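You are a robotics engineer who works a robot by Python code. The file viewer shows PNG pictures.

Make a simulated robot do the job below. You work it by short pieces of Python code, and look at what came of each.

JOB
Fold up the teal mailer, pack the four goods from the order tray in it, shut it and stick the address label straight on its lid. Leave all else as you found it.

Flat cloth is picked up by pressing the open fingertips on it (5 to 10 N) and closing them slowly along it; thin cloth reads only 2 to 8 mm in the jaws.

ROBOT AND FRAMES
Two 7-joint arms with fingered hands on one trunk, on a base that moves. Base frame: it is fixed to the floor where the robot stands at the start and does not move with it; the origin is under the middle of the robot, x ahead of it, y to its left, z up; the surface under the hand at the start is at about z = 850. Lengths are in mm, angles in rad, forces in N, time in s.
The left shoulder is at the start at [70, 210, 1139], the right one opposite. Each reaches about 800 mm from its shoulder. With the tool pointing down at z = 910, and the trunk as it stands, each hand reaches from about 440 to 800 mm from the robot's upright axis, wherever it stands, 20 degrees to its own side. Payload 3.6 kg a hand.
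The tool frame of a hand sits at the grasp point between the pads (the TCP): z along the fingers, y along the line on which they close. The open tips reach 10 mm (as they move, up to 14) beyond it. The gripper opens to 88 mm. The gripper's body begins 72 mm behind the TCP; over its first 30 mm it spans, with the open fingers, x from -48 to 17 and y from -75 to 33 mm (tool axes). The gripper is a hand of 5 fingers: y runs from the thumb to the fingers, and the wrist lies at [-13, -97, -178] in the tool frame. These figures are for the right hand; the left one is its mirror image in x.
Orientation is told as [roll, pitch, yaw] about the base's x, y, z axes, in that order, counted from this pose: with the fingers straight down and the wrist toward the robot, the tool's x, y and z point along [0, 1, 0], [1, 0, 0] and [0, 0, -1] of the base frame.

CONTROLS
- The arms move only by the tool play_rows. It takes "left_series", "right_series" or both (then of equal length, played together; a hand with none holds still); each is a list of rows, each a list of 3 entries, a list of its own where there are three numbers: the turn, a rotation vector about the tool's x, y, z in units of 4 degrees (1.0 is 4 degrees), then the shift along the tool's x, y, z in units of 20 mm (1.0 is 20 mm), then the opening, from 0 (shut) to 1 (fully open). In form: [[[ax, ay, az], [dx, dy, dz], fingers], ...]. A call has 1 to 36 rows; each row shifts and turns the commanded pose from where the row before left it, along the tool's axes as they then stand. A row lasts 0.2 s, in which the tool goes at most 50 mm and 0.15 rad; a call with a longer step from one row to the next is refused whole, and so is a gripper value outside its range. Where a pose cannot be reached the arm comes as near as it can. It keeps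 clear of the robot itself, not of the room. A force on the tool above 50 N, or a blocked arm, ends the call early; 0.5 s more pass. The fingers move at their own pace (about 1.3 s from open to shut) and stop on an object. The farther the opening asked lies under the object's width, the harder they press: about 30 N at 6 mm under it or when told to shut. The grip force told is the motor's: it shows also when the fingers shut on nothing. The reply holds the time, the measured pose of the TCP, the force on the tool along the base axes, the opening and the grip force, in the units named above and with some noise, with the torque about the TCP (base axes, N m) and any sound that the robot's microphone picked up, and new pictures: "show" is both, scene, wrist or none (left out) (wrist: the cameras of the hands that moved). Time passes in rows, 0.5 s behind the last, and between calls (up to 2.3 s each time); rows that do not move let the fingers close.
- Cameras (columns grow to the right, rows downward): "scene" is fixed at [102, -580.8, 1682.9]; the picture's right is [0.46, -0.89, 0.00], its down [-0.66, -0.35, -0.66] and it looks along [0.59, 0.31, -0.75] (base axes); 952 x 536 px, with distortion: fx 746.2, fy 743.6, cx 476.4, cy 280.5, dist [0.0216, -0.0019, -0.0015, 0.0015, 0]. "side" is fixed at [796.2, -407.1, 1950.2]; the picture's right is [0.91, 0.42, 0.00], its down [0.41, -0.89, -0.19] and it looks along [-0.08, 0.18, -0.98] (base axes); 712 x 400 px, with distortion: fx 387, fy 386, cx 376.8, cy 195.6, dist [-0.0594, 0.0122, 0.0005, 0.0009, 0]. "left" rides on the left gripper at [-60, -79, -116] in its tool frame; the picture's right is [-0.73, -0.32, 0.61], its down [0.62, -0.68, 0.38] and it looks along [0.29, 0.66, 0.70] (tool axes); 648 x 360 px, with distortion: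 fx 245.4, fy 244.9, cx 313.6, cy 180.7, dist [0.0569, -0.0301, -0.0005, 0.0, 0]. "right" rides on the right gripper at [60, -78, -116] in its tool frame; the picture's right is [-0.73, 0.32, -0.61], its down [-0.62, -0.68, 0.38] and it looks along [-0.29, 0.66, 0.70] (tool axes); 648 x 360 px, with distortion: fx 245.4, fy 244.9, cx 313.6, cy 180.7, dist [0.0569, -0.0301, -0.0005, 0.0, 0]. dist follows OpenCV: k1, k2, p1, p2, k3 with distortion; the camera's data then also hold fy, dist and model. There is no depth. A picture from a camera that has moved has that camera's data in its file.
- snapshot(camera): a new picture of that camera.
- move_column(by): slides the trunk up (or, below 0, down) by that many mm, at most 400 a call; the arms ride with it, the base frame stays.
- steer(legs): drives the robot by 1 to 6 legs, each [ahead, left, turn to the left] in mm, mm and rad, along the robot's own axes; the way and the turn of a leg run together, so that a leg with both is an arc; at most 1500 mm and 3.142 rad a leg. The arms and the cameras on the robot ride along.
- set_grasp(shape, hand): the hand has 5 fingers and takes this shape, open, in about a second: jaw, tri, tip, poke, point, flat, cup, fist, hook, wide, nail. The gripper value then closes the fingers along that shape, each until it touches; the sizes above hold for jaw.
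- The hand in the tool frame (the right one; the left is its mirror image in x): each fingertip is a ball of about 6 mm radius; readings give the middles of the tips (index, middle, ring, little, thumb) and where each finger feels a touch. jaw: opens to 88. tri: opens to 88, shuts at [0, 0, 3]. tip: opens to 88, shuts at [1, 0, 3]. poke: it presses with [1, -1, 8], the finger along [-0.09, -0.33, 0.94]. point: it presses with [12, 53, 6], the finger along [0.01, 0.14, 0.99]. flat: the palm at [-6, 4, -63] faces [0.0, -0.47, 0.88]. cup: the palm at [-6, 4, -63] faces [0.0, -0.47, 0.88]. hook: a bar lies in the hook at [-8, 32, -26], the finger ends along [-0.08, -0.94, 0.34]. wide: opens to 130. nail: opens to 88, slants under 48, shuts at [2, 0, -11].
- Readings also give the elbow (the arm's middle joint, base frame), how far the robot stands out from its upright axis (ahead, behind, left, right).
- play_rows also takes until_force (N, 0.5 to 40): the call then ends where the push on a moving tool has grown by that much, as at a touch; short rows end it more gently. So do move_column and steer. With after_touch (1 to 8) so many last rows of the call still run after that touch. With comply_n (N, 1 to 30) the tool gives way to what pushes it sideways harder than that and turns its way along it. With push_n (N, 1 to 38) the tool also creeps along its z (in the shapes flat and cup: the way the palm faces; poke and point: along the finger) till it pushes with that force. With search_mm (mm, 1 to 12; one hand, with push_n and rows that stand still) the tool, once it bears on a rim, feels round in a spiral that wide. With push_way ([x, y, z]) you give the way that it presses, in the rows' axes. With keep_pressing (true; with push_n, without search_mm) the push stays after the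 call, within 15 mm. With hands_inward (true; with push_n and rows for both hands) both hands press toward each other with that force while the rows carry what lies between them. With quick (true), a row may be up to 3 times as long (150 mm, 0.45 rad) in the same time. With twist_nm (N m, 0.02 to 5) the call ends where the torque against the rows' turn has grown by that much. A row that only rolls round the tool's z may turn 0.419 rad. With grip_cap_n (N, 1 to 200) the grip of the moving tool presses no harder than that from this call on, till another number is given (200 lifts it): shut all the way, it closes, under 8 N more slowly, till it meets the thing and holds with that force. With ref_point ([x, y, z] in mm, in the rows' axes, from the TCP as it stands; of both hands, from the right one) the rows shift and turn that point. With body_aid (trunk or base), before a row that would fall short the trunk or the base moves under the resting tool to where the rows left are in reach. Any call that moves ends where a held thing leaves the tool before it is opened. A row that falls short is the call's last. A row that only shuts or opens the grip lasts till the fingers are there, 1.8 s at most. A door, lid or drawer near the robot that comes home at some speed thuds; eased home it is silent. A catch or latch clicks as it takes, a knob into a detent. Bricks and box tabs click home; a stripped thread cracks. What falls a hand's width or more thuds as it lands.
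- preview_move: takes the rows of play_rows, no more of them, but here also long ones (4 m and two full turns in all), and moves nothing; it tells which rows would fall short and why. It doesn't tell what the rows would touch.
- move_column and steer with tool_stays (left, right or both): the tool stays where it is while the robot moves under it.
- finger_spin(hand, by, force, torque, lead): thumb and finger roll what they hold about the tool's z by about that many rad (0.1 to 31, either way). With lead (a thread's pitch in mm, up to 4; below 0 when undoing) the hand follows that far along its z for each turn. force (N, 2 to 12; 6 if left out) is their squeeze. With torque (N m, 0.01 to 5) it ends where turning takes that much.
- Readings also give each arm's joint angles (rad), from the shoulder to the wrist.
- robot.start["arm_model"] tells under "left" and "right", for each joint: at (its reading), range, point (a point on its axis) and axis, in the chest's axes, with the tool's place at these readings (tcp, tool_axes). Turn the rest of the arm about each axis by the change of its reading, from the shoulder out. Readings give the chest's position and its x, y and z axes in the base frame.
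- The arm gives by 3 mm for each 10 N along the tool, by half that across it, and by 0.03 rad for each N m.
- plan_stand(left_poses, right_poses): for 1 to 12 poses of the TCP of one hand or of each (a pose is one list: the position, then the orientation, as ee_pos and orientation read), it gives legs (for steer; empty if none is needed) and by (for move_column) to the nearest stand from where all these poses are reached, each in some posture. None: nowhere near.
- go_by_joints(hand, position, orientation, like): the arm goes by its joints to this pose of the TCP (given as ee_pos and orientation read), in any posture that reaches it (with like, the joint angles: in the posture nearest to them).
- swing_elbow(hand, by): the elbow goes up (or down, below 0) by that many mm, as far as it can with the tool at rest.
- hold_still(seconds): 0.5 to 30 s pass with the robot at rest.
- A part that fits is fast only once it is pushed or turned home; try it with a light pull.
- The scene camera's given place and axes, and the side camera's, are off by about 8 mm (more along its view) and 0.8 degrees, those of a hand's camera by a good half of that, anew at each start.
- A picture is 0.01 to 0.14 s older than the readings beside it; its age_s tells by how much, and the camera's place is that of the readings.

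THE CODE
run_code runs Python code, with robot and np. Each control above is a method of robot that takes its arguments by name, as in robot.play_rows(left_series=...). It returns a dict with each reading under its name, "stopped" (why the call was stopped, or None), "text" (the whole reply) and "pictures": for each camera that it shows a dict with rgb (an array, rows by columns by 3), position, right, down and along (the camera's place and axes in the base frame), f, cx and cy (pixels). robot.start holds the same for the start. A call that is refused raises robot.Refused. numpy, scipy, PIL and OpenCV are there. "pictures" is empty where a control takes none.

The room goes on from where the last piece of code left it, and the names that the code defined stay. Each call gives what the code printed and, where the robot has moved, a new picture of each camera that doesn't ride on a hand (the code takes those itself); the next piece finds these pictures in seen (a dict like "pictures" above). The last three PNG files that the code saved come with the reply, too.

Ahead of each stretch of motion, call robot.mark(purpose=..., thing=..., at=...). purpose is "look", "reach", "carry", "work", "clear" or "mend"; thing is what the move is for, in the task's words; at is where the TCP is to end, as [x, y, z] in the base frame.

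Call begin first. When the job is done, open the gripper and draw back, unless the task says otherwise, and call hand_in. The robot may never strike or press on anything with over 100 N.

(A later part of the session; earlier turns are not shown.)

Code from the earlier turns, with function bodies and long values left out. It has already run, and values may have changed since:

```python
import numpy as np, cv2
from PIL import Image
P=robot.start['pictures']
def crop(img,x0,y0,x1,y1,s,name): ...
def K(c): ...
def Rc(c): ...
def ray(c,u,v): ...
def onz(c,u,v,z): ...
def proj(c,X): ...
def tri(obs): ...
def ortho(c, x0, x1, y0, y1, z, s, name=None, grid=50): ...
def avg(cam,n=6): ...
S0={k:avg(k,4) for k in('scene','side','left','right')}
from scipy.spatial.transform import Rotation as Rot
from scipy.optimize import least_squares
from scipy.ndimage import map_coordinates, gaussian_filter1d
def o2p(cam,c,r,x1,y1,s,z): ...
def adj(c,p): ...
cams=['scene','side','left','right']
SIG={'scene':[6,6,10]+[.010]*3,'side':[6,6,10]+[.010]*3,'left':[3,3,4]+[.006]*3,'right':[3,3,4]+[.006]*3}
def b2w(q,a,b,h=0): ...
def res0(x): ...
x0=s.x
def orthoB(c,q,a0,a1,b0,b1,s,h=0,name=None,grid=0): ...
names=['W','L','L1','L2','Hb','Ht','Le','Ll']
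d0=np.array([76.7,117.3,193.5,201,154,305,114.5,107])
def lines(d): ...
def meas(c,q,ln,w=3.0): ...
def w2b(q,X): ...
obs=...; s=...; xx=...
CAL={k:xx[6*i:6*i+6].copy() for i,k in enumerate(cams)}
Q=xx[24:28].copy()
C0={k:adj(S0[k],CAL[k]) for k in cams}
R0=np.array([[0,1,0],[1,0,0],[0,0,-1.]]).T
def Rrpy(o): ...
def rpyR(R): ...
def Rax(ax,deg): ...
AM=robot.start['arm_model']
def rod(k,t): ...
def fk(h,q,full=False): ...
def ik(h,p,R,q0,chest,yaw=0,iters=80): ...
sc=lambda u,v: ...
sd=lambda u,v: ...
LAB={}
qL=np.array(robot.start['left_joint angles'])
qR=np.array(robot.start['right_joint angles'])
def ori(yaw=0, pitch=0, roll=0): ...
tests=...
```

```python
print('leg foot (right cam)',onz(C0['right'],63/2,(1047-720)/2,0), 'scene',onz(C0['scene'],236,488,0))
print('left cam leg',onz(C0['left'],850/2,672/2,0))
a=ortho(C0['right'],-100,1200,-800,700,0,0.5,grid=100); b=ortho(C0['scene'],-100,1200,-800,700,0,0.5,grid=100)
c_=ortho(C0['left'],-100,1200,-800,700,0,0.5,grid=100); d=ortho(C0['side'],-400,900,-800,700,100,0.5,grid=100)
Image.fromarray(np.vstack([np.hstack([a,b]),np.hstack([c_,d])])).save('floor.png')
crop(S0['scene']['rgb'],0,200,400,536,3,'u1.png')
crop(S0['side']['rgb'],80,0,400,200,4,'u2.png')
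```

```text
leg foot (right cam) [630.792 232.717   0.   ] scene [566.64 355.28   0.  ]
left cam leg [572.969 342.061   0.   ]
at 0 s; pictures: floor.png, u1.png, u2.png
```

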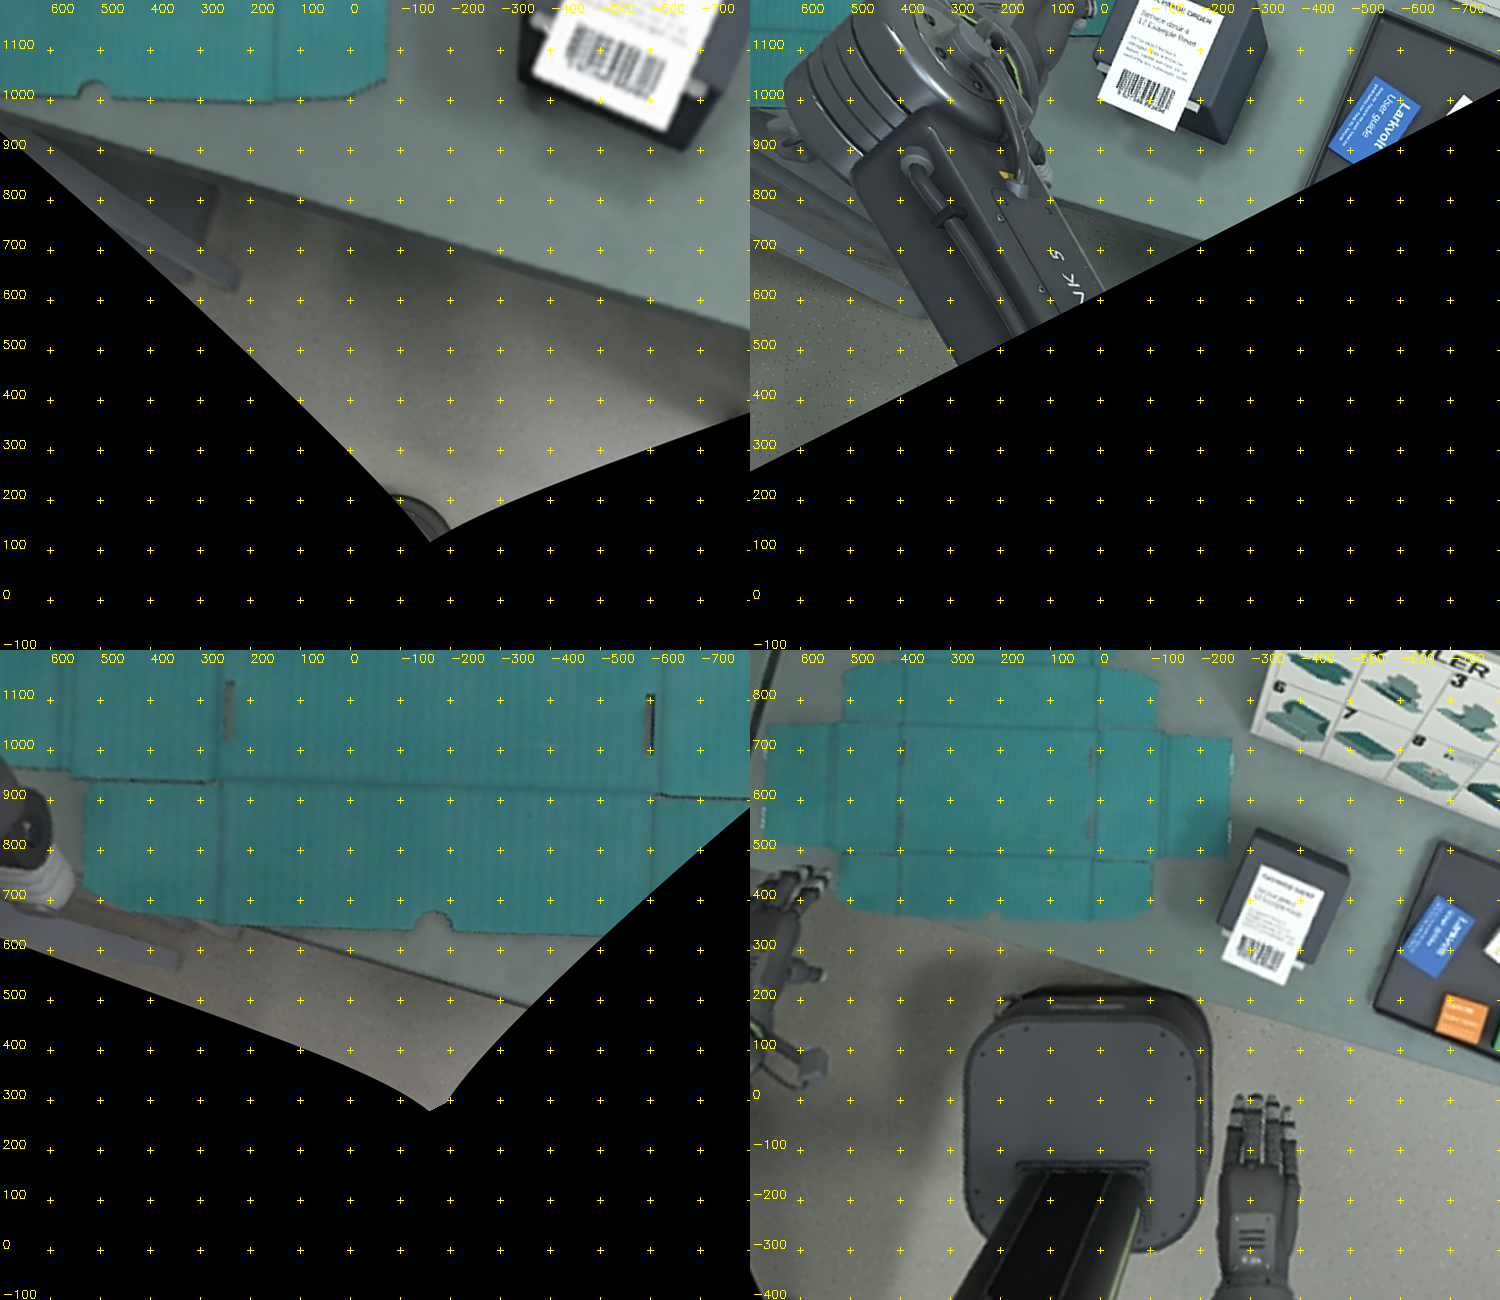

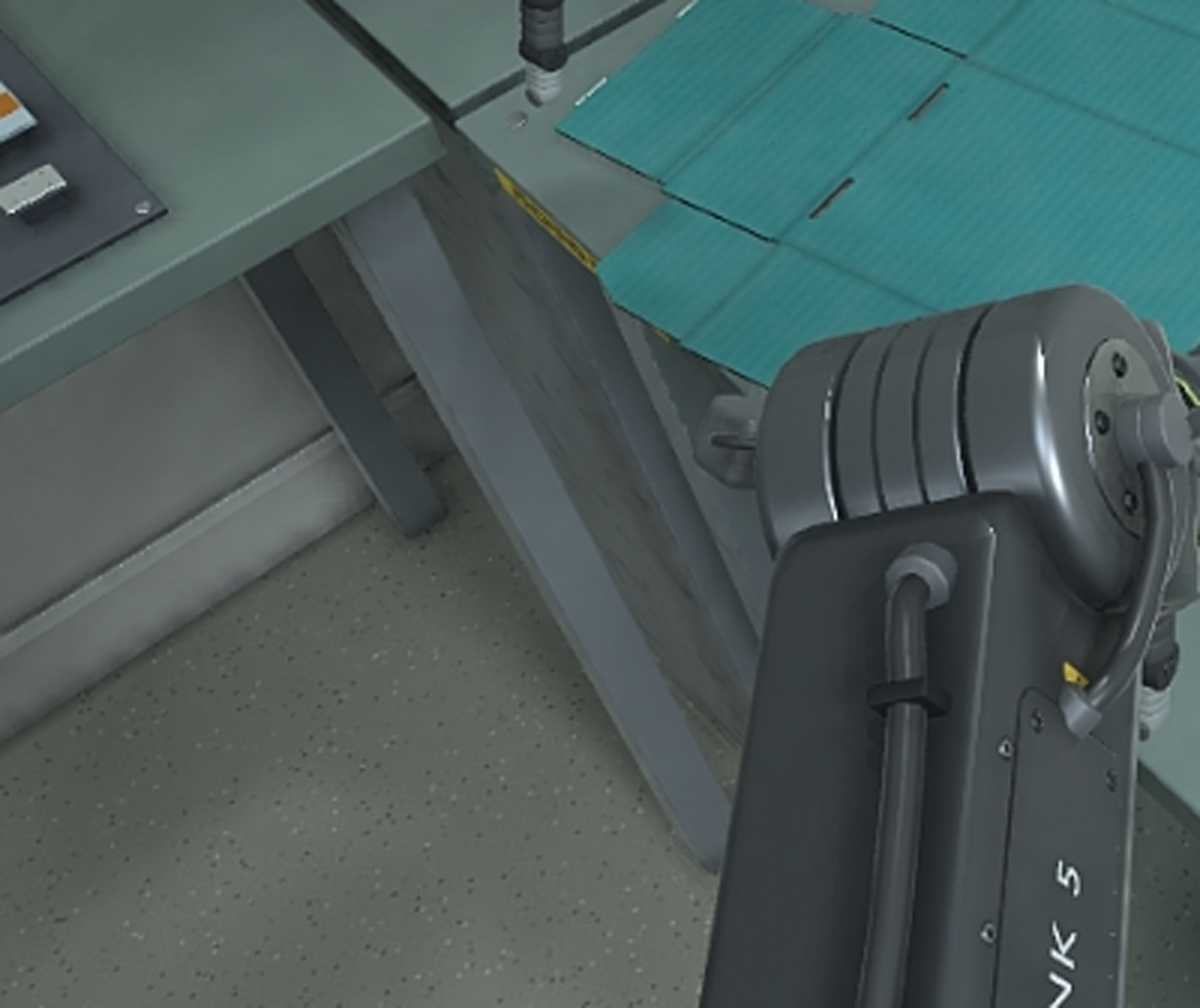

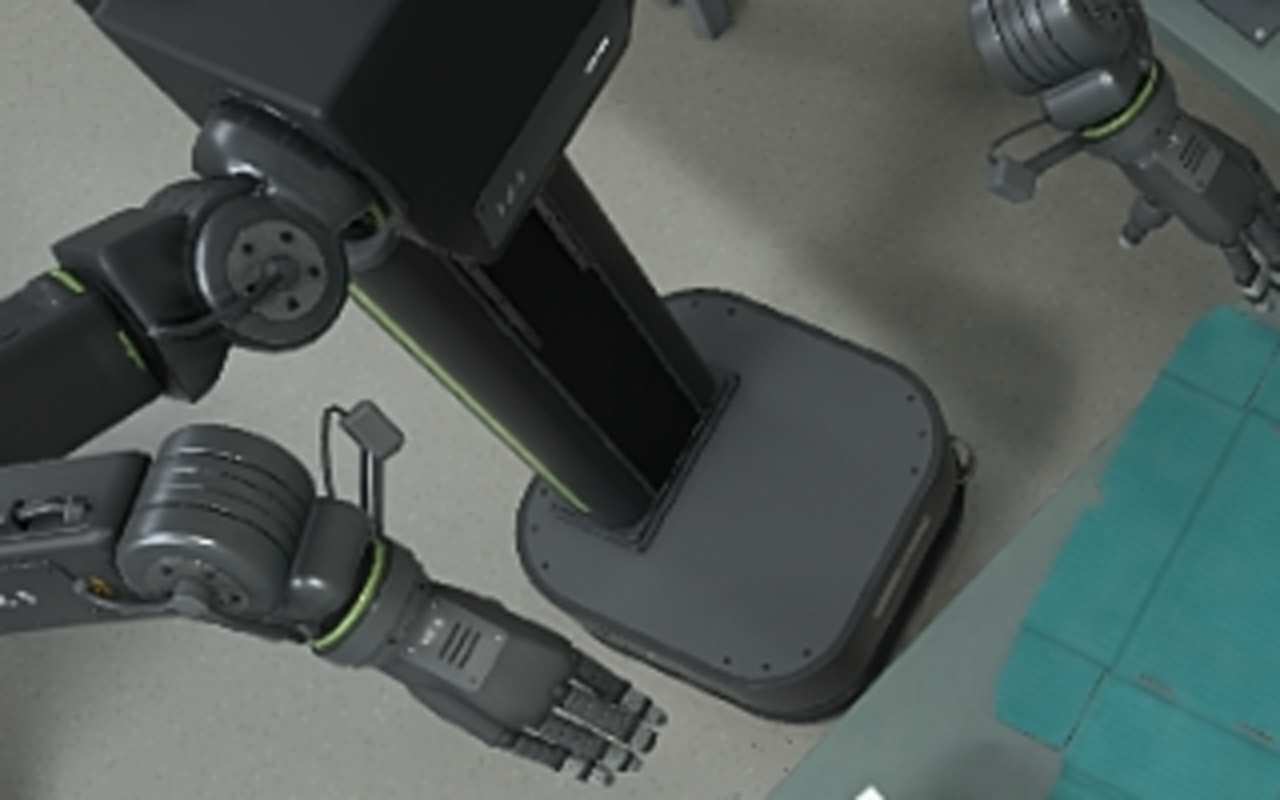

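```python
st=dict(robot.start); LOG=[]
def pose(h,s=None):
    s=s or st; return np.array(s[h+'_ee_pos'],float),Rrpy(s[h+'_orientation'])
GR={'left':1.0,'right':1.0}
def upd(r,quiet=False):
    global st
    st={**st,**r}; LOG.append({k:v for k,v in r.items() if k not in('pictures',)})
    if not quiet: rep(r)
    return r
def rep(r):
    print('t',r.get('time_s'),'stopped:',r.get('stopped'))
    for h in('left','right'):
        if h+'_ee_pos' in r:
            print(' ',h[0].upper(),r[h+'_ee_pos'],'box',w2b(Q,r[h+'_ee_pos']).round(1),'rpy',np.degrees(r[h+'_orientation']).round(1),'F',r[h+'_force'],'w',r[h+'_grip_width'],'g',r[h+'_grasp_force'])
    known=('time_s','left_ee_pos','right_ee_pos','left_orientation','right_orientation','left_force:','right_force:','left_ft','right_ft','left_grip_w','right_grip_w','left_grasp_f','right_grasp_f','left_shape','right_shape','left_fingertips','right_fingertips','left_joint','right_joint','left_elbow','right_elbow','trunk travel','robot x','stands out','chest')
    for l in r.get('text','').split('\n'):
        if l.strip() and not l.startswith(known): print('   |',l)
def ang(Ra,Rb): return np.linalg.norm(Rot.from_matrix(Ra.T@Rb).as_rotvec())
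def smooth(start,wps,v=36,w=0.11,blend=2.0,n=None):
    """start=(p,R,g); wps=[(p,R,g[,v])]; returns poses per row, corners rounded"""
    pts=[start]+[tuple(x) for x in wps]; T=[0]
    for a,b in zip(pts[:-1],pts[1:]):
        vv=b[3] if len(b)>3 else v
        T.append(T[-1]+max(np.linalg.norm(np.array(b[0])-a[0])/vv,ang(a[1],b[1])/w,abs(b[2]-a[2])*5.5,1e-3))
    T=np.array(T); N=n or int(np.ceil(T[-1]+blend)); T=T*(N-blend)/T[-1]
    Ps=np.array([np.r_[x[0],x[2]] for x in pts],float); qs=Rot.from_matrix([x[1] for x in pts])
    from scipy.spatial.transform import Slerp
    sl=Slerp(T,qs); out=[]
    for i in range(1,N+1):
        ts=np.clip(i-np.linspace(0,blend,9),0,T[-1])
        pg=np.array([np.interp(ts,T,Ps[:,j]).mean() for j in range(4)])
        out.append((pg[:3],sl(ts).mean().as_matrix(),float(np.clip(pg[3],0,1))))
    return out
def torows(start,poses):
    p,R=start[:2]; rows=[]
    for x in poses:
        rv=Rot.from_matrix(R.T@x[1]).as_rotvec(); d=R.T@(np.array(x[0])-p)
        rows.append([(rv/np.radians(4)).round(5).tolist(),(d/20).round(5).tolist(),round(float(x[2]),4)]); p,R=np.array(x[0],float),x[1]
    return rows
def cur(h): return (*pose(h),GR[h])
def series(L=None,R=None,**kw):
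    d={h:w for h,w in(('left',L),('right',R)) if w is not None}
    ps={h:smooth(cur(h),w,**kw) for h,w in d.items()}
    n=max(len(p) for p in ps.values())
    kw={k:v for k,v in kw.items() if k!='n'}
    return {h:smooth(cur(h),w,n=n,**kw) for h,w in d.items()}
def prev(ps,starts=None):
    rows={h+'_series':torows(starts[h] if starts else cur(h),p) for h,p in ps.items()}
    r=robot.preview_move(**rows); print('preview:',r['text'][:900]); return r
def play(ps,quiet=False,**kw):
    rows={h:torows(cur(h),p) for h,p in ps.items()}; n=len(next(iter(rows.values())))
    k=int(np.ceil(n/36)); m=int(np.ceil(n/k))
    for i in range(0,n,m):
        r=robot.play_rows(**{h+'_series':x[i:i+m] for h,x in rows.items()},**kw)
        for h in rows: GR[h]=rows[h][min(i+m,n)-1][2]
        upd(r,quiet or (i+m<n and not r['stopped']))
        if r['stopped']: break
    return r
def B(a,b,h=0): return b2w(Q,a,b,h)
def BO(yaw=0,pitch=0,roll=0): return ori(yaw+np.degrees(Q[2]),pitch,roll)
def at(pt,R,off): return np.array(pt,float)-R@np.array(off,float)   # TCP so that tool point off sits at pt
def chk(h,poses,chest,q0=None,yaw=0):
    q=np.array(q0 if q0 is not None else st[h+'_joint angles']); out=[]
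    for x in poses:
        q,e1,e2,m,pts=ik(h,x[0],x[1],q,np.array(chest,float),yaw); out.append('%4.2f'%m if e1<2 and e2<.01 else '(%d)'%e1)
    return ' '.join(out)
back=[]
for th in(0,15,30,50,70,90,110,125):
    t=np.radians(th); R=BO(0,-12+th*0.45); back.append((at(B(76+209*np.cos(t),140,209*np.sin(t)),R,[0,20,0]),R))
side=[]
for th in(0,20,45,70,90,110):
    t=np.radians(th); R=BO(-90,12); side.append((at(B(0,118+158*np.cos(t),158*np.sin(t)),R,[0,-20,0]),R))
front=[]
for th in(0,20,45,70,90,120):
    t=np.radians(th); R=BO(-20,12); front.append((at(B(-76-76*np.cos(t),80,76*np.sin(t)),R,[0,-20,0]),R))
hold=[(B(-10,-60,9),BO(y)) for y in(0,20,45)]
for dx in(150,200,240,280):
  for dz in(0,60,120):
    ch=[3+dx,-40,1140+dz]
    print(dx,dz,'back',chk('left',back,ch),'| side',chk('left',side,ch),'| front',chk('left',front,ch),'| hold',chk('right',hold,ch,qL))
```

```text
150 0 back (107) (70) (18) (42) (106) (175) (248) (303) | side 0.12 0.11 0.12 0.17 0.23 0.29 | front 0.10 0.07 0.09 0.17 0.27 0.39 | hold 0.22 0.40 0.63
150 60 back (125) (83) (24) (44) (111) (184) (260) (268) | side 0.13 0.14 0.17 0.22 0.28 0.34 | front 0.22 0.18 0.18 0.24 0.32 0.41 | hold 0.22 0.44 0.70
150 120 back (151) (105) (40) (40) (112) (189) (256) (235) | side 0.11 0.14 0.19 0.26 0.32 0.38 | front 0.36 0.32 0.30 0.33 0.37 0.46 | hold 0.27 0.50 0.79
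200 0 back (49) (9) (25) (78) (140) (207) (277) (330) | side 0.22 0.18 0.19 0.24 0.30 0.37 | front (13) (22) (17) 0.00 0.09 0.23 | hold 0.17 0.33 0.49
200 60 back (66) (20) (23) (81) (147) (217) (289) (296) | side 0.25 0.22 0.24 0.29 0.35 0.41 | front 0.09 0.04 0.03 0.08 0.15 0.30 | hold 0.15 0.36 0.58
200 120 back (92) (40) (16) (78) (149) (224) (270) (267) | side 0.25 0.24 0.27 0.33 0.39 0.45 | front 0.26 0.20 0.16 0.20 0.26 0.35 | hold 0.17 0.41 0.71
240 0 back 0.16 0.39 0.38 0.33 0.25 0.11 (40) (87) | side 0.29 0.24 0.23 0.28 0.34 0.41 | front (41) (51) (48) (30) (11) 0.09 | hold 0.13 0.27 0.34
240 60 back (18) (17) (53) (109) (174) (243) (312) (342) | side 0.34 0.29 0.28 0.33 0.39 0.46 | front 0.00 (15) (22) (10) 0.03 0.17 | hold 0.09 0.28 0.43
240 120 back (43) (7) (46) (108) (177) (250) (280) (307) | side 0.35 0.32 0.33 0.38 0.43 0.50 | front 0.19 0.11 0.07 0.09 0.15 0.25 | hold 0.09 0.33 0.56
280 0 back 0.37 0.37 0.35 0.30 0.20 0.00 (73) (103) | side 0.37 0.30 0.27 0.31 0.38 0.45 | front (65) (78) (76) (60) (41) (10) | hold 0.10 0.15 0.20
280 60 back 0.46 0.43 0.38 0.30 0.18 0.00 (66) (58) | side 0.43 0.36 0.34 0.37 0.43 0.47 | front (17) (36) (48) (40) (25) (5) | hold 0.04 0.20 0.29
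280 120 back 0.46 0.52 0.44 0.32 0.17 0.00 (27) (17) | side 0.45 0.40 0.39 0.42 0.47 0.52 | front 0.13 0.05 (2) 0.00 0.04 0.17 | hold 0.01 0.24 0.43
at 0 s; pictures: none, as the robot has not moved
```

```python
SEEDS=[qL,qR,np.array([1.2,.9,-1.0,1.6,1.2,-1.0,1.0]),np.array([0.6,0.5,-.3,1.5,0.3,-0.8,0.3]),np.array([1.0,1.4,-.6,2.0,1.6,-1.2,0.8])]
def ikm(h,p,R,q0,chest,yaw=0):
    best=None
    for s_ in [q0]+SEEDS:
        o=ik(h,p,R,s_,np.array(chest,float),yaw,50)
        if o[1]<2 and o[2]<.01: return o
        if best is None or o[1]+300*o[2]<best[1]+300*best[2]: best=o
    return best
def chk(h,poses,chest,q0=None,yaw=0):
    q=np.array(q0 if q0 is not None else st[h+'_joint angles']); out=[]
    for x in poses:
        q,e1,e2,m,pts=ikm(h,x[0],x[1],q,chest,yaw); out.append('%4.2f'%m if e1<2 and e2<.01 else '(%d)'%(e1+300*e2))
    return ' '.join(out)
def backarc(k,y1=0):
    o=[]
    for th in(0,30,60,90,105,120):
        t=np.radians(th); R=BO(y1*th/120,-10+th*k); o.append((at(B(76+209*np.cos(t),140,209*np.sin(t)),R,[0,20,0]),R))
    return o
for dx,dy in((220,-40),(250,-40),(250,-100)):
  for dz in(0,60):
    ch=[3+dx,dy,1140+dz]
    print(dx,dy,dz,*['| k%.2f y%d '%(k,y)+chk('left',backarc(k,y),ch) for k,y in((0.1,0),(.25,0),(.25,-20))])
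pl=lambda ps:[list(map(float,np.r_[p,rpyR(R)])) for p,R in ps]
r=robot.plan_stand(left_poses=pl(backarc(.25)),right_poses=pl(hold[1:2])); print(r['text'])
```

```text
220 -40 0 | k0.10 y0 (21) 0.31 0.24 0.21 0.20 0.10 | k0.25 y0 (21) 0.36 0.28 0.20 0.13 (32) | k0.25 y-20 (21) 0.38 0.35 0.33 0.16 (21)
220 -40 60 | k0.10 y0 (37) 0.12 0.19 0.19 0.19 0.07 | k0.25 y0 (37) 0.15 0.16 0.12 0.09 (29) | k0.25 y-20 (37) 0.17 0.17 0.23 0.14 (18)
250 -40 0 | k0.10 y0 0.42 0.29 0.23 0.20 0.18 0.00 | k0.25 y0 0.42 0.33 0.26 0.17 0.02 (66) | k0.25 y-20 0.42 0.36 0.33 0.28 0.05 (56)
250 -40 60 | k0.10 y0 0.33 0.36 0.26 0.20 0.17 (12) | k0.25 y0 0.33 0.40 0.28 0.15 0.00 (64) | k0.25 y-20 0.33 0.44 0.37 0.25 0.03 (54)
250 -100 0 | k0.10 y0 0.44 0.31 0.23 0.17 0.14 (8) | k0.25 y0 0.44 0.36 0.28 0.18 0.00 (76) | k0.25 y-20 0.44 0.38 0.35 0.29 0.06 (44)
250 -100 60 | k0.10 y0 0.44 0.39 0.27 0.19 0.15 (20) | k0.25 y0 0.44 0.44 0.32 0.19 (7) (74) | k0.25 y-20 0.44 0.47 0.41 0.26 0.04 (42)
legs: [[300.0, 0.0, 0.0], [0.0, 0.0, -0.262]]
by: -200.0
at 0 s; pictures: scene, side
```

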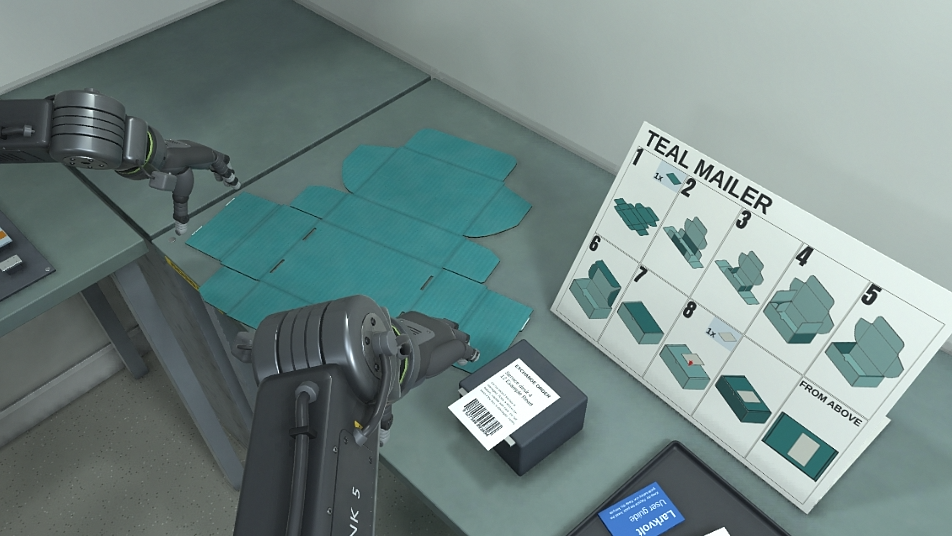

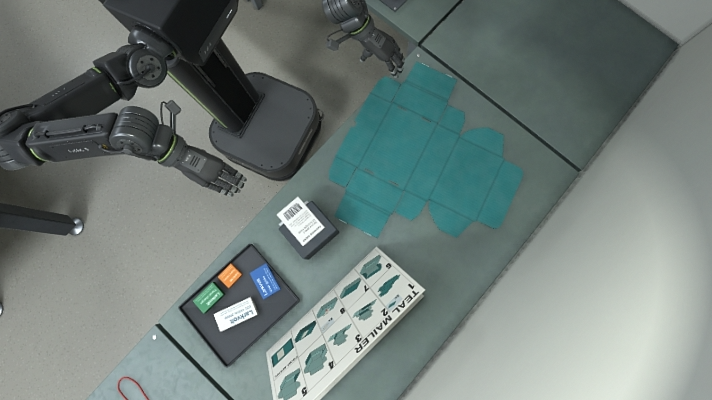

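```python
robot.mark(purpose='reach',thing='teal mailer',at=[960,85,890])
upd(robot.set_grasp(shape='nail',hand='left'),True)
print(st['left_fingertips'],st['left_grip_width'])
r=upd(robot.steer(legs=[[255,-40,0]]))
print(st['robot x, y, heading'],st['chest position'])
RH=BO(30); RLn=BO(10,-10)
ps=series(L=[(at(B(292,140,45),RLn,[0,24,0]),RLn,0.42)],R=[(B(-15,-110,130),BO(20),0.5),(B(-10,-50,30),RH,0.3)])
prev(ps)
```

```text
[[-0.4, 49.6, 1.7], [6.7, -3.6, -35.2], [20.8, -7.3, -41.7], [30.3, -7.1, -46.4], [0.5, -49.7, 1.5]] 87.8
t 3.3 stopped: None
  L [829.1, 31.0, 1041.9] box [136.5  77.4 188.7] rpy [0.1 0.1 0.1] F [-0.6, -0.2, 0.1] w 87.8 g 0.1
  R [645.1, -395.9, 1144.9] box [ -34.2 -355.   291.7] rpy [0.1 0.2 0.1] F [0.6, -0.6, -0.6] w 87.6 g 0.0
[249.6, -37.5, -0.0] [254.4, -42.1, 1138.4]
preview: right hand would fall short: row 14 (row 14: joint 1, 2 at its end (1 is at the shoulder); short by 11.0 mm and 0.017 rad; another posture of the arm reaches the last pose; with body_aid the robot looks for a place from which the rows are in reach)
left fingertips at the last pose, as now bent (base frame): [[1008.0, 93.0, 894.0], [964.0, 95.0, 944.0], [960.0, 108.0, 951.0], [959.0, 118.0, 957.0], [912.0, 80.0, 913.0]]
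right fingertips at the last pose, as now bent (base frame): [[718.0, -64.0, 883.0], [726.0, -76.0, 882.0], [732.0, -89.0, 885.0], [737.0, -101.0, 901.0], [633.0, -115.0, 884.0]]
at 3 s; pictures: scene, side
```

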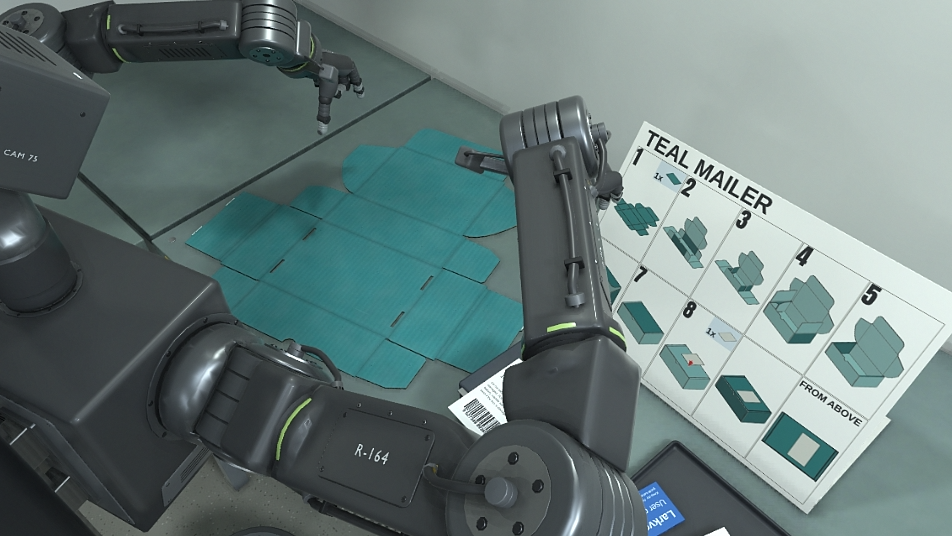

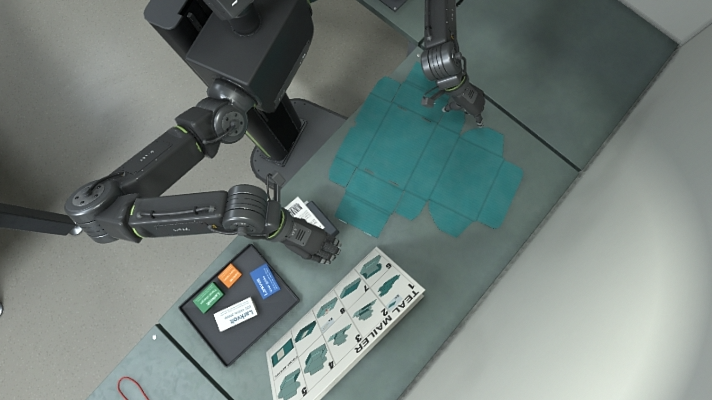

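```python
def chest(): return np.array(st['chest position'],float)
def hdg(): return st['robot x, y, heading'][2]
def family(h,p,R,ch=None,yaw=None,N=60,seed=0):
    ch=chest() if ch is None else np.array(ch,float); yaw=hdg() if yaw is None else yaw
    rng=np.random.default_rng(seed); lo,hi=np.array(AM[h]['range']).T; out=[]
    for i in range(N):
        q0=lo+(hi-lo)*rng.uniform(.1,.9,7)
        q,e1,e2,m,pts=ik(h,p,R,q0,ch,yaw,25)
        if e1<2 and e2<.01 and not any(np.abs(q-o[0]).max()<.15 for o in out): out.append((q,m,pts[3]))
    return sorted(out,key=lambda o:-o[1])
for q,m,e in family('right',B(-10,-50,40),RH)[:14]: print(q.round(2),round(m,2),e.round())
print(st['right_joint angles'],st['left_joint angles'])
```

```text
[ 1.61  0.72 -1.87  2.28 -2.36  1.1  -1.83] 0.24 [ 572. -432. 1140.]
[ 1.54  0.73 -1.8   2.28  0.77 -1.14  1.27] 0.24 [ 569. -435. 1126.]
[ 1.81  0.65 -2.08  2.28  0.77 -0.98  1.45] 0.24 [ 577. -417. 1187.]
[ 1.99  0.54 -2.28  2.28  0.74 -0.84  1.63] 0.24 [ 580. -391. 1234.]
[ 1.31  0.75 -1.55  2.28  0.75 -1.26  1.13] 0.15 [ 559. -439. 1077.]
[ 2.16  0.39 -2.47  2.28  0.66 -0.7   1.88] 0.1 [ 576. -350. 1282.]
[ 1.12  0.73 -1.35  2.28  0.72 -1.36  1.01] 0.05 [ 548. -435. 1037.]
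[ 1.03  0.71 -1.25  2.28 -2.44  1.41 -2.19] 0.0 [ 541. -431. 1018.]
[0.499, 2.044, -0.08, 2.169, 1.852, -1.124, 0.552] [1.765, 0.536, -1.56, 1.714, 1.152, -1.414, 1.21]
at 3 s; pictures: none, as the robot has not moved
```

```python
qa=np.array(st['right_joint angles']); 
qb=ik('right',B(-10,-60,90),RH,np.array([1.65,.7,-1.9,2.28,.77,-1.08,1.35]),chest())[0]; print(qb)
for t in np.linspace(0,1,9):
    p,R,pts,_=fk('right',qa+(qb-qa)*t,True); print((p+chest()).round(),np.degrees(rpyR(R)).round(),'elbow',(pts[3]+chest()).round())
for wp in ([(B(40,-250,200),BO(15),0.7),(B(20,-110,130),BO(25),0.5),(B(-10,-50,30),RH,0.3)],[(B(-10,-50,30),RH,0.3)],[(B(0,-250,140),BO(40),0.7),(B(0,-50,30),BO(45),0.3)]):
    prev(series(R=wp))
```

```text
[ 1.767  0.763 -1.848  2.319  0.958 -1.097  1.257]
[ 643. -398. 1147.] [-0. -0. -0.] elbow [ 281. -525. 1274.]
[ 653. -401. 1106.] [ 7.  0. -3.] elbow [ 291. -546. 1224.]
[ 668. -379. 1066.] [13.  1. -3.] elbow [ 315. -557. 1180.]
[ 684. -338. 1033.] [17.  2. -0.] elbow [ 352. -558. 1145.]
[ 697. -283. 1009.] [19.  3.  4.] elbow [ 397. -550. 1123.]
[ 701. -224.  991.] [18.  2. 10.] elbow [ 444. -533. 1116.]
[ 697. -169.  976.] [15.  2. 16.] elbow [ 490. -509. 1124.]
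[ 688. -127.  960.] [ 8.  1. 22.] elbow [ 530. -478. 1146.]
[ 678. -102.  943.] [ 0.  0. 28.] elbow [ 560. -443. 1179.]
preview: right hand would fall short: row 15 (row 15: joint 1, 2 at its end (1 is at the shoulder); short by 11.0 mm and 0.0 rad; another posture of the arm reaches the last pose; with body_aid the robot looks for a place from which the rows are in reach)
right fingertips at the last pose, as now bent (base frame): [[718.0, -64.0, 883.0], [726.0, -76.0, 882.0], [733.0, -89.0, 885.0], [737.0, -101.0, 901.0], [634.0, -115.0, 883.0]]
preview: right hand would fall short: row 14 (row 14: joint 1, 2 at its end (1 is at the shoulder); short by 10.0 mm and 0.017 rad; another posture of the arm reaches the last pose; with body_aid the robot looks for a place from which the rows are in reach)
right fingertips at the last pose, as now bent (base frame): [[718.0, -64.0, 883.0], [726.0, -76.0, 882.0], [733.0, -88.0, 885.0], [737.0, -101.0, 901.0], [634.0, -115.0, 883.0]]
preview: every row is in reach
right fingertips at the last pose, as now bent (base frame): [[720.0, -55.0, 883.0], [730.0, -65.0, 882.0], [740.0, -75.0, 885.0], [747.0, -86.0, 901.0], [651.0, -126.0, 884.0]]
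at 3 s; pictures: scene, side
```

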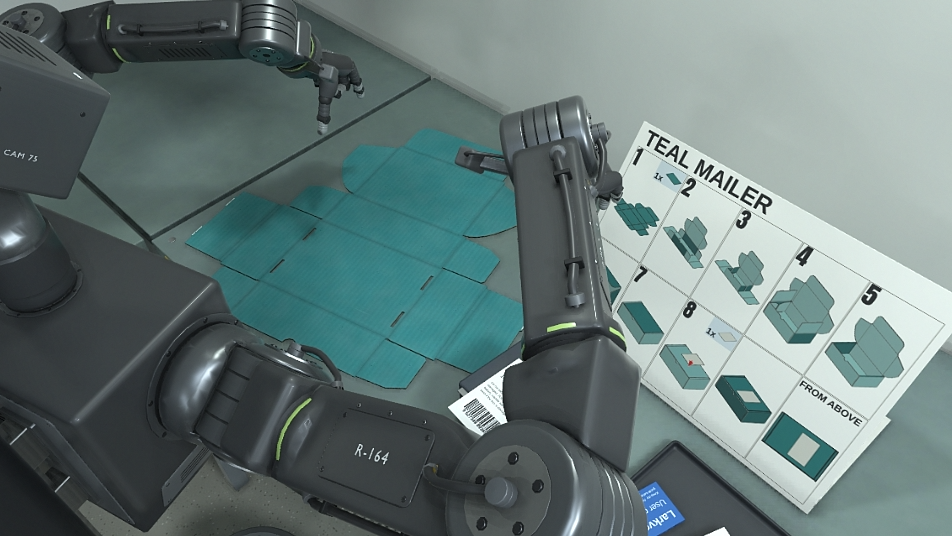

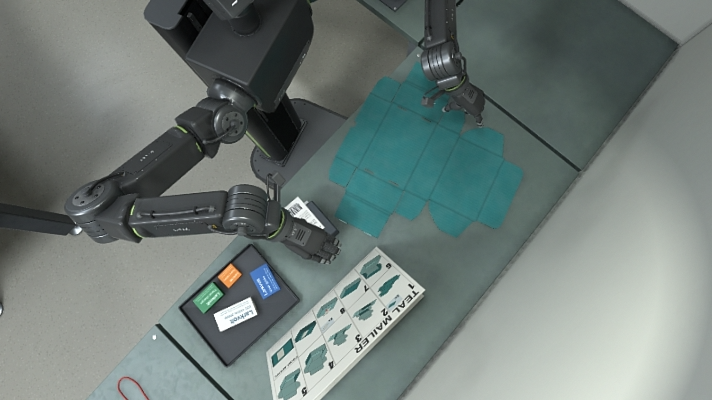

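```python
robot.mark(purpose='reach',thing='teal mailer',at=B(-10,-50,10).tolist())
upd(robot.go_by_joints(hand='right',position=B(-10,-60,90).tolist(),orientation=rpyR(RH).tolist(),like=qb.tolist()))
print(st['right_joint angles'])
ps=series(L=[(at(B(296,140,35),RLn,[0,24,0]),RLn,0.40)],R=[(B(-10,-50,22),RH,0.3)],v=30)
r=prev(ps)
if 'every row' in r['text']:
    r=play(ps)
    print(st['left_fingertips'],st['right_fingertips'],st['left_joint angles'])
    print('targets',ps['left'][-1][0],ps['right'][-1][0])
def wrist(name='w.png',ks=('left','right'),n=2,s=2):
    global W
    W={k:avg(k,n) for k in ks}
    Image.fromarray(np.vstack([cv2.resize(W[k]['rgb'],None,fx=s,fy=s,interpolation=cv2.INTER_CUBIC) for k in ks])).save(name)
wrist()
```

```text
t 6.1 stopped: None
  L [828.3, 33.1, 1043.3] box [135.7  79.5 190.1] rpy [0.1 0.  0.1] F [-0.7, 0.4, -0.4] w 87.8 g 0.1
  R [679.3, -102.0, 941.7] box [ -9.1 -60.2  88.5] rpy [ 0.1  0.1 28.2] F [-0.1, -0.3, 0.5] w 87.7 g 0.0
[1.703, 0.777, -1.791, 2.325, 0.941, -1.133, 1.23]
preview: every row is in reach
left fingertips at the last pose, as now bent (base frame): [[1013.0, 91.0, 882.0], [968.0, 93.0, 932.0], [965.0, 105.0, 939.0], [963.0, 115.0, 945.0], [917.0, 77.0, 901.0]]
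right fingertips at the last pose, as now bent (base frame): [[718.0, -64.0, 875.0], [726.0, -76.0, 874.0], [733.0, -88.0, 877.0], [737.0, -101.0, 893.0], [634.0, -115.0, 876.0]]
t 9.6 stopped: None
  L [966.5, 83.4, 892.3] box [272.2 134.   39.1] rpy [ 0.1 10.1  8.2] F [-0.2, -0.5, 0.7] w 35.3 g 0.0
  R [677.5, -91.5, 875.1] box [-11.2 -49.7  21.9] rpy [ 0.2  0.1 28.2] F [0.1, 0.0, -1.0] w 25.4 g 0.0
   | left joints allow a turn about the tool's z of: [0.524, -0.349]
   | right joints allow a turn about the tool's z of: [2.269, -0.698]
[[-1.1, 23.0, -11.1], [7.0, -2.7, -39.9], [21.1, -6.1, -47.1], [31.9, -6.7, -51.7], [-1.0, -24.5, -12.7]] [[4.8, 19.0, 3.8], [-9.4, 17.9, 3.6], [-22.8, 19.4, -0.4], [-36.0, 21.8, -10.3], [-0.1, -20.3, 1.8]] [1.548, 0.169, -1.777, 0.658, 1.412, -1.052, 0.726]
targets [967.045  85.268 892.362] [678.702 -91.788 875.195]
at 10 s; pictures: scene, side, w.png
```

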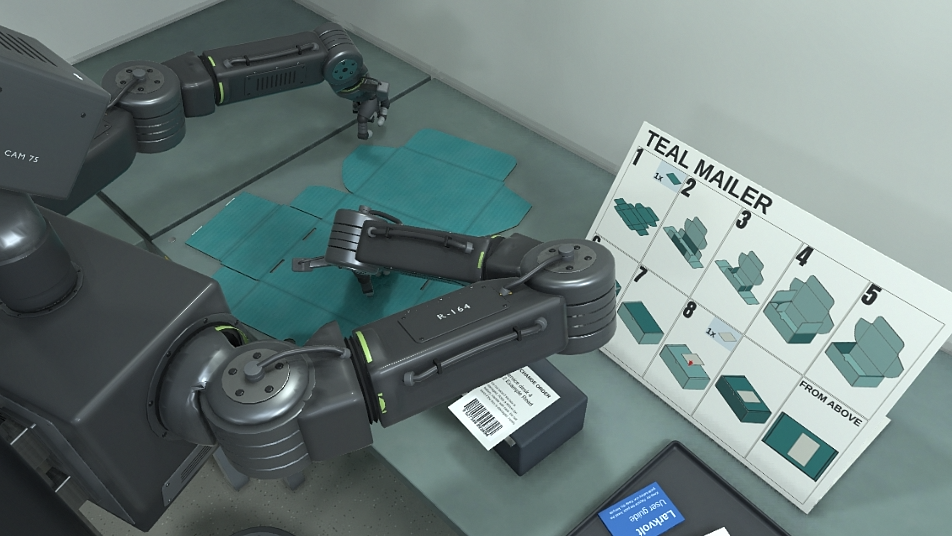

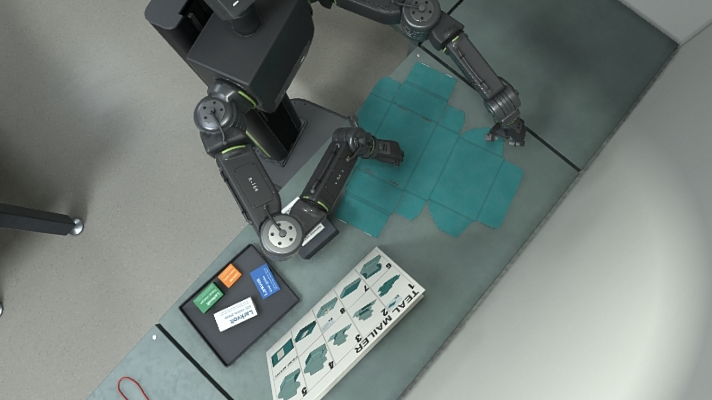

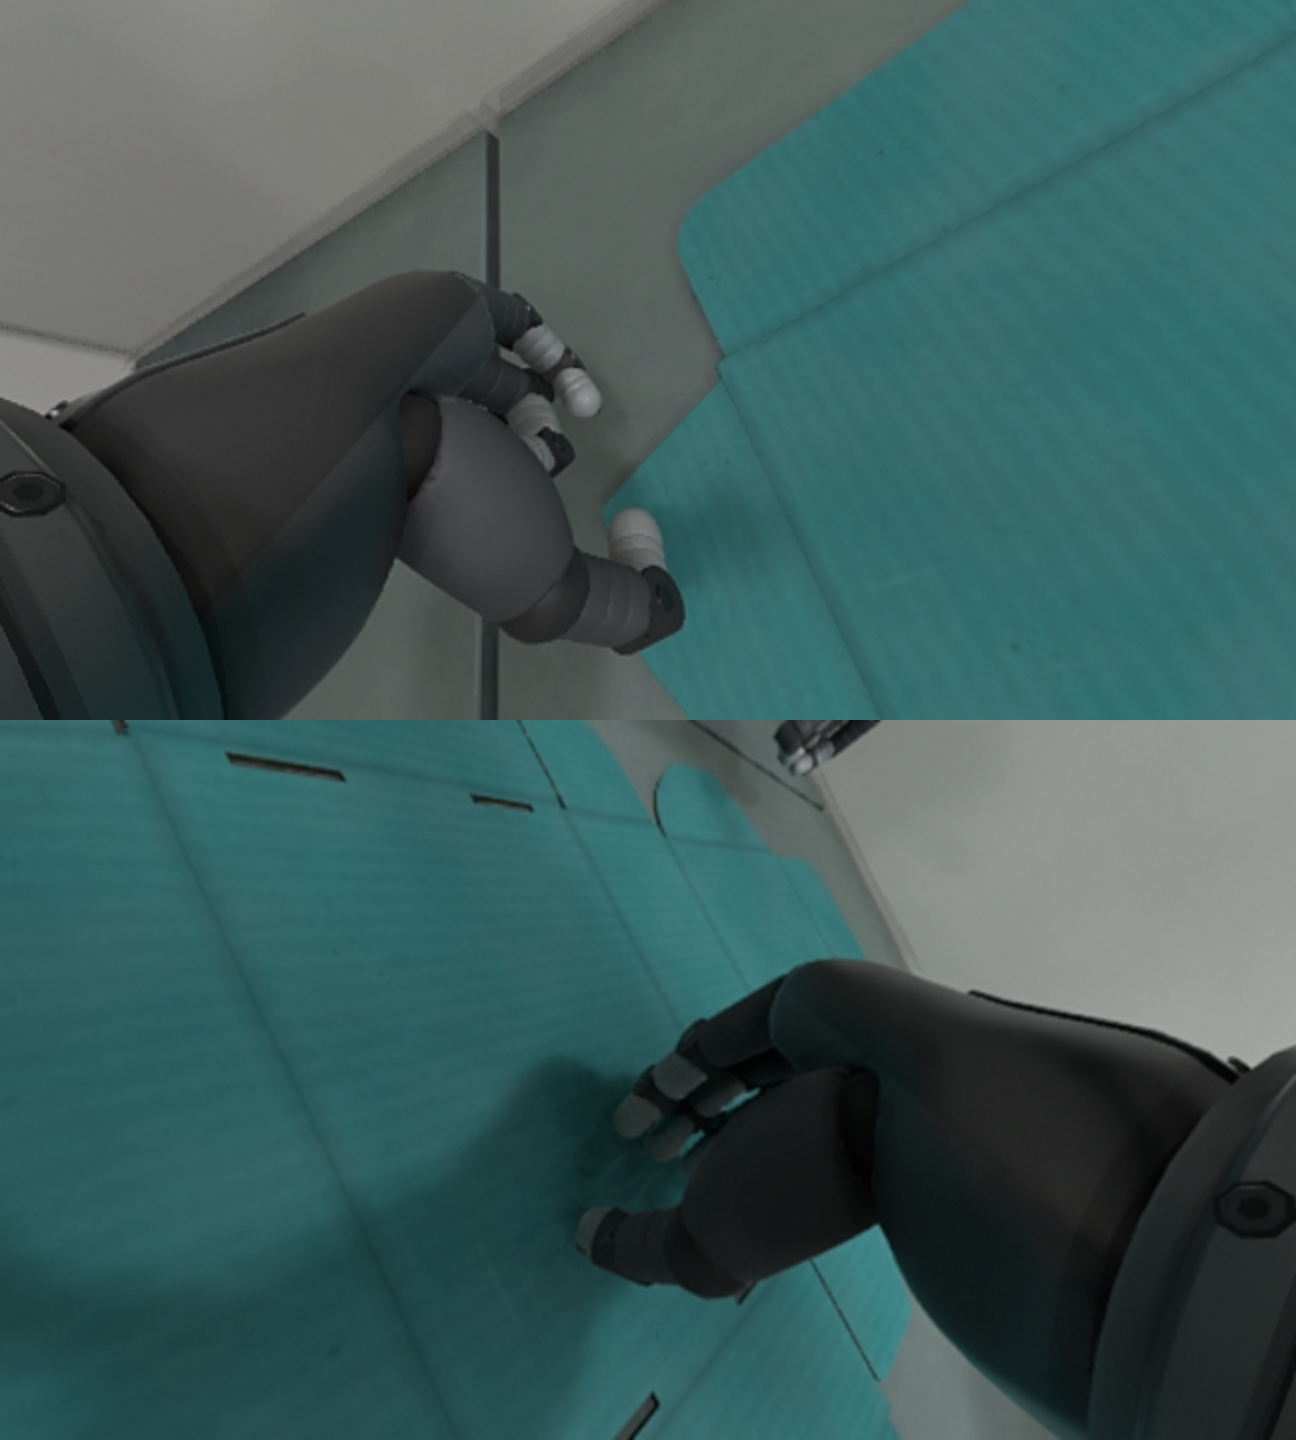

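```python
def rd(n=8):
    # mean readings at rest (snapshots cost no motion)
    rs=[robot.snapshot(camera='side') for i in range(n)]
    return rs
rs=rd(6); print(rs[0].keys())
for r in rs: print(r.get('left_ee_pos'),r.get('left_orientation'),r.get('left_force'),r.get('right_ee_pos'),r.get('time_s'))
for i in range(3):
    c=robot.snapshot(camera='left')['pictures']['left']; print(c['position'],c['along'])
def toolcam(h,cal=True):
    c=dict(S0[h]); p,R=pose(h,robot.start); c0=P[h]
    c['position']=R.T@(c0['position']-p)
    for k in('right','down','along'): c[k]=R.T@c0[k]
    return adj(c,CAL[h]) if cal else c
print({k:toolcam('left',False)[k] for k in('position','right','down','along')})
def profile(h,img,x=0,name='prof.png',cal=False,y0=-70,y1=100,z0=-90,z1=25,s=7):
    c=toolcam(h,cal); Z,Y=np.meshgrid(np.arange(z0,z1,1/s),np.arange(y0,y1,1/s),indexing='ij')
    uv=proj(c,np.c_[np.full(Y.size,x),Y.ravel(),Z.ravel()])
    im=np.ascontiguousarray(cv2.remap(img,uv[:,0].reshape(Y.shape).astype('f4'),uv[:,1].reshape(Y.shape).astype('f4'),cv2.INTER_CUBIC))
    im=np.clip(255*(im/255.)**.7,0,255).astype('u1')
    for y in range(y0,y1,10):
        cv2.putText(im,str(y),(int((y-y0)*s),12),0,.4,(255,255,0),1)
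        for z in range(z0,z1,10): cv2.drawMarker(im,(int((y-y0)*s),int((z-z0)*s)),(255,255,0),cv2.MARKER_CROSS,5,1)
    for z in range(z0,z1,10): cv2.putText(im,str(z),(2,int((z-z0)*s)),0,.4,(255,255,0),1)
    for t in st[h+'_fingertips']:
        if abs(t[0]-x)<7: cv2.circle(im,(int((t[1]-y0)*s),int((t[2]-z0)*s)),6*s,(255,0,0),1)
    Image.fromarray(im).save(name)
profile('left',W['left']['rgb'],-1)
crop(avg('scene',3)['rgb'],320,50,440,170,8,'s.png')
orthoB(adj(W['left'],CAL['left']),Q,200,390,0,200,5,name='b.png',grid=10);
```

```text
dict_keys(['stopped', 'text', 'taken', 'pictures'])
None None None None None
None None None None None
None None None None None
None None None None None
None None None None None
None None None None None
[ 918.2   15.7 1020.3] [ 0.478  0.362 -0.801]
[ 918.2   15.7 1020.3] [ 0.478  0.362 -0.801]
[ 918.2   15.7 1020.3] [ 0.478  0.362 -0.801]
{'position': array([ -58.984,  -77.7  , -116.259]), 'right': array([-0.727, -0.323,  0.607]), 'down': array([ 0.623, -0.682,  0.383]), 'along': array([0.29 , 0.656, 0.697])}
at 10 s; pictures: prof.png, s.png, b.png
```

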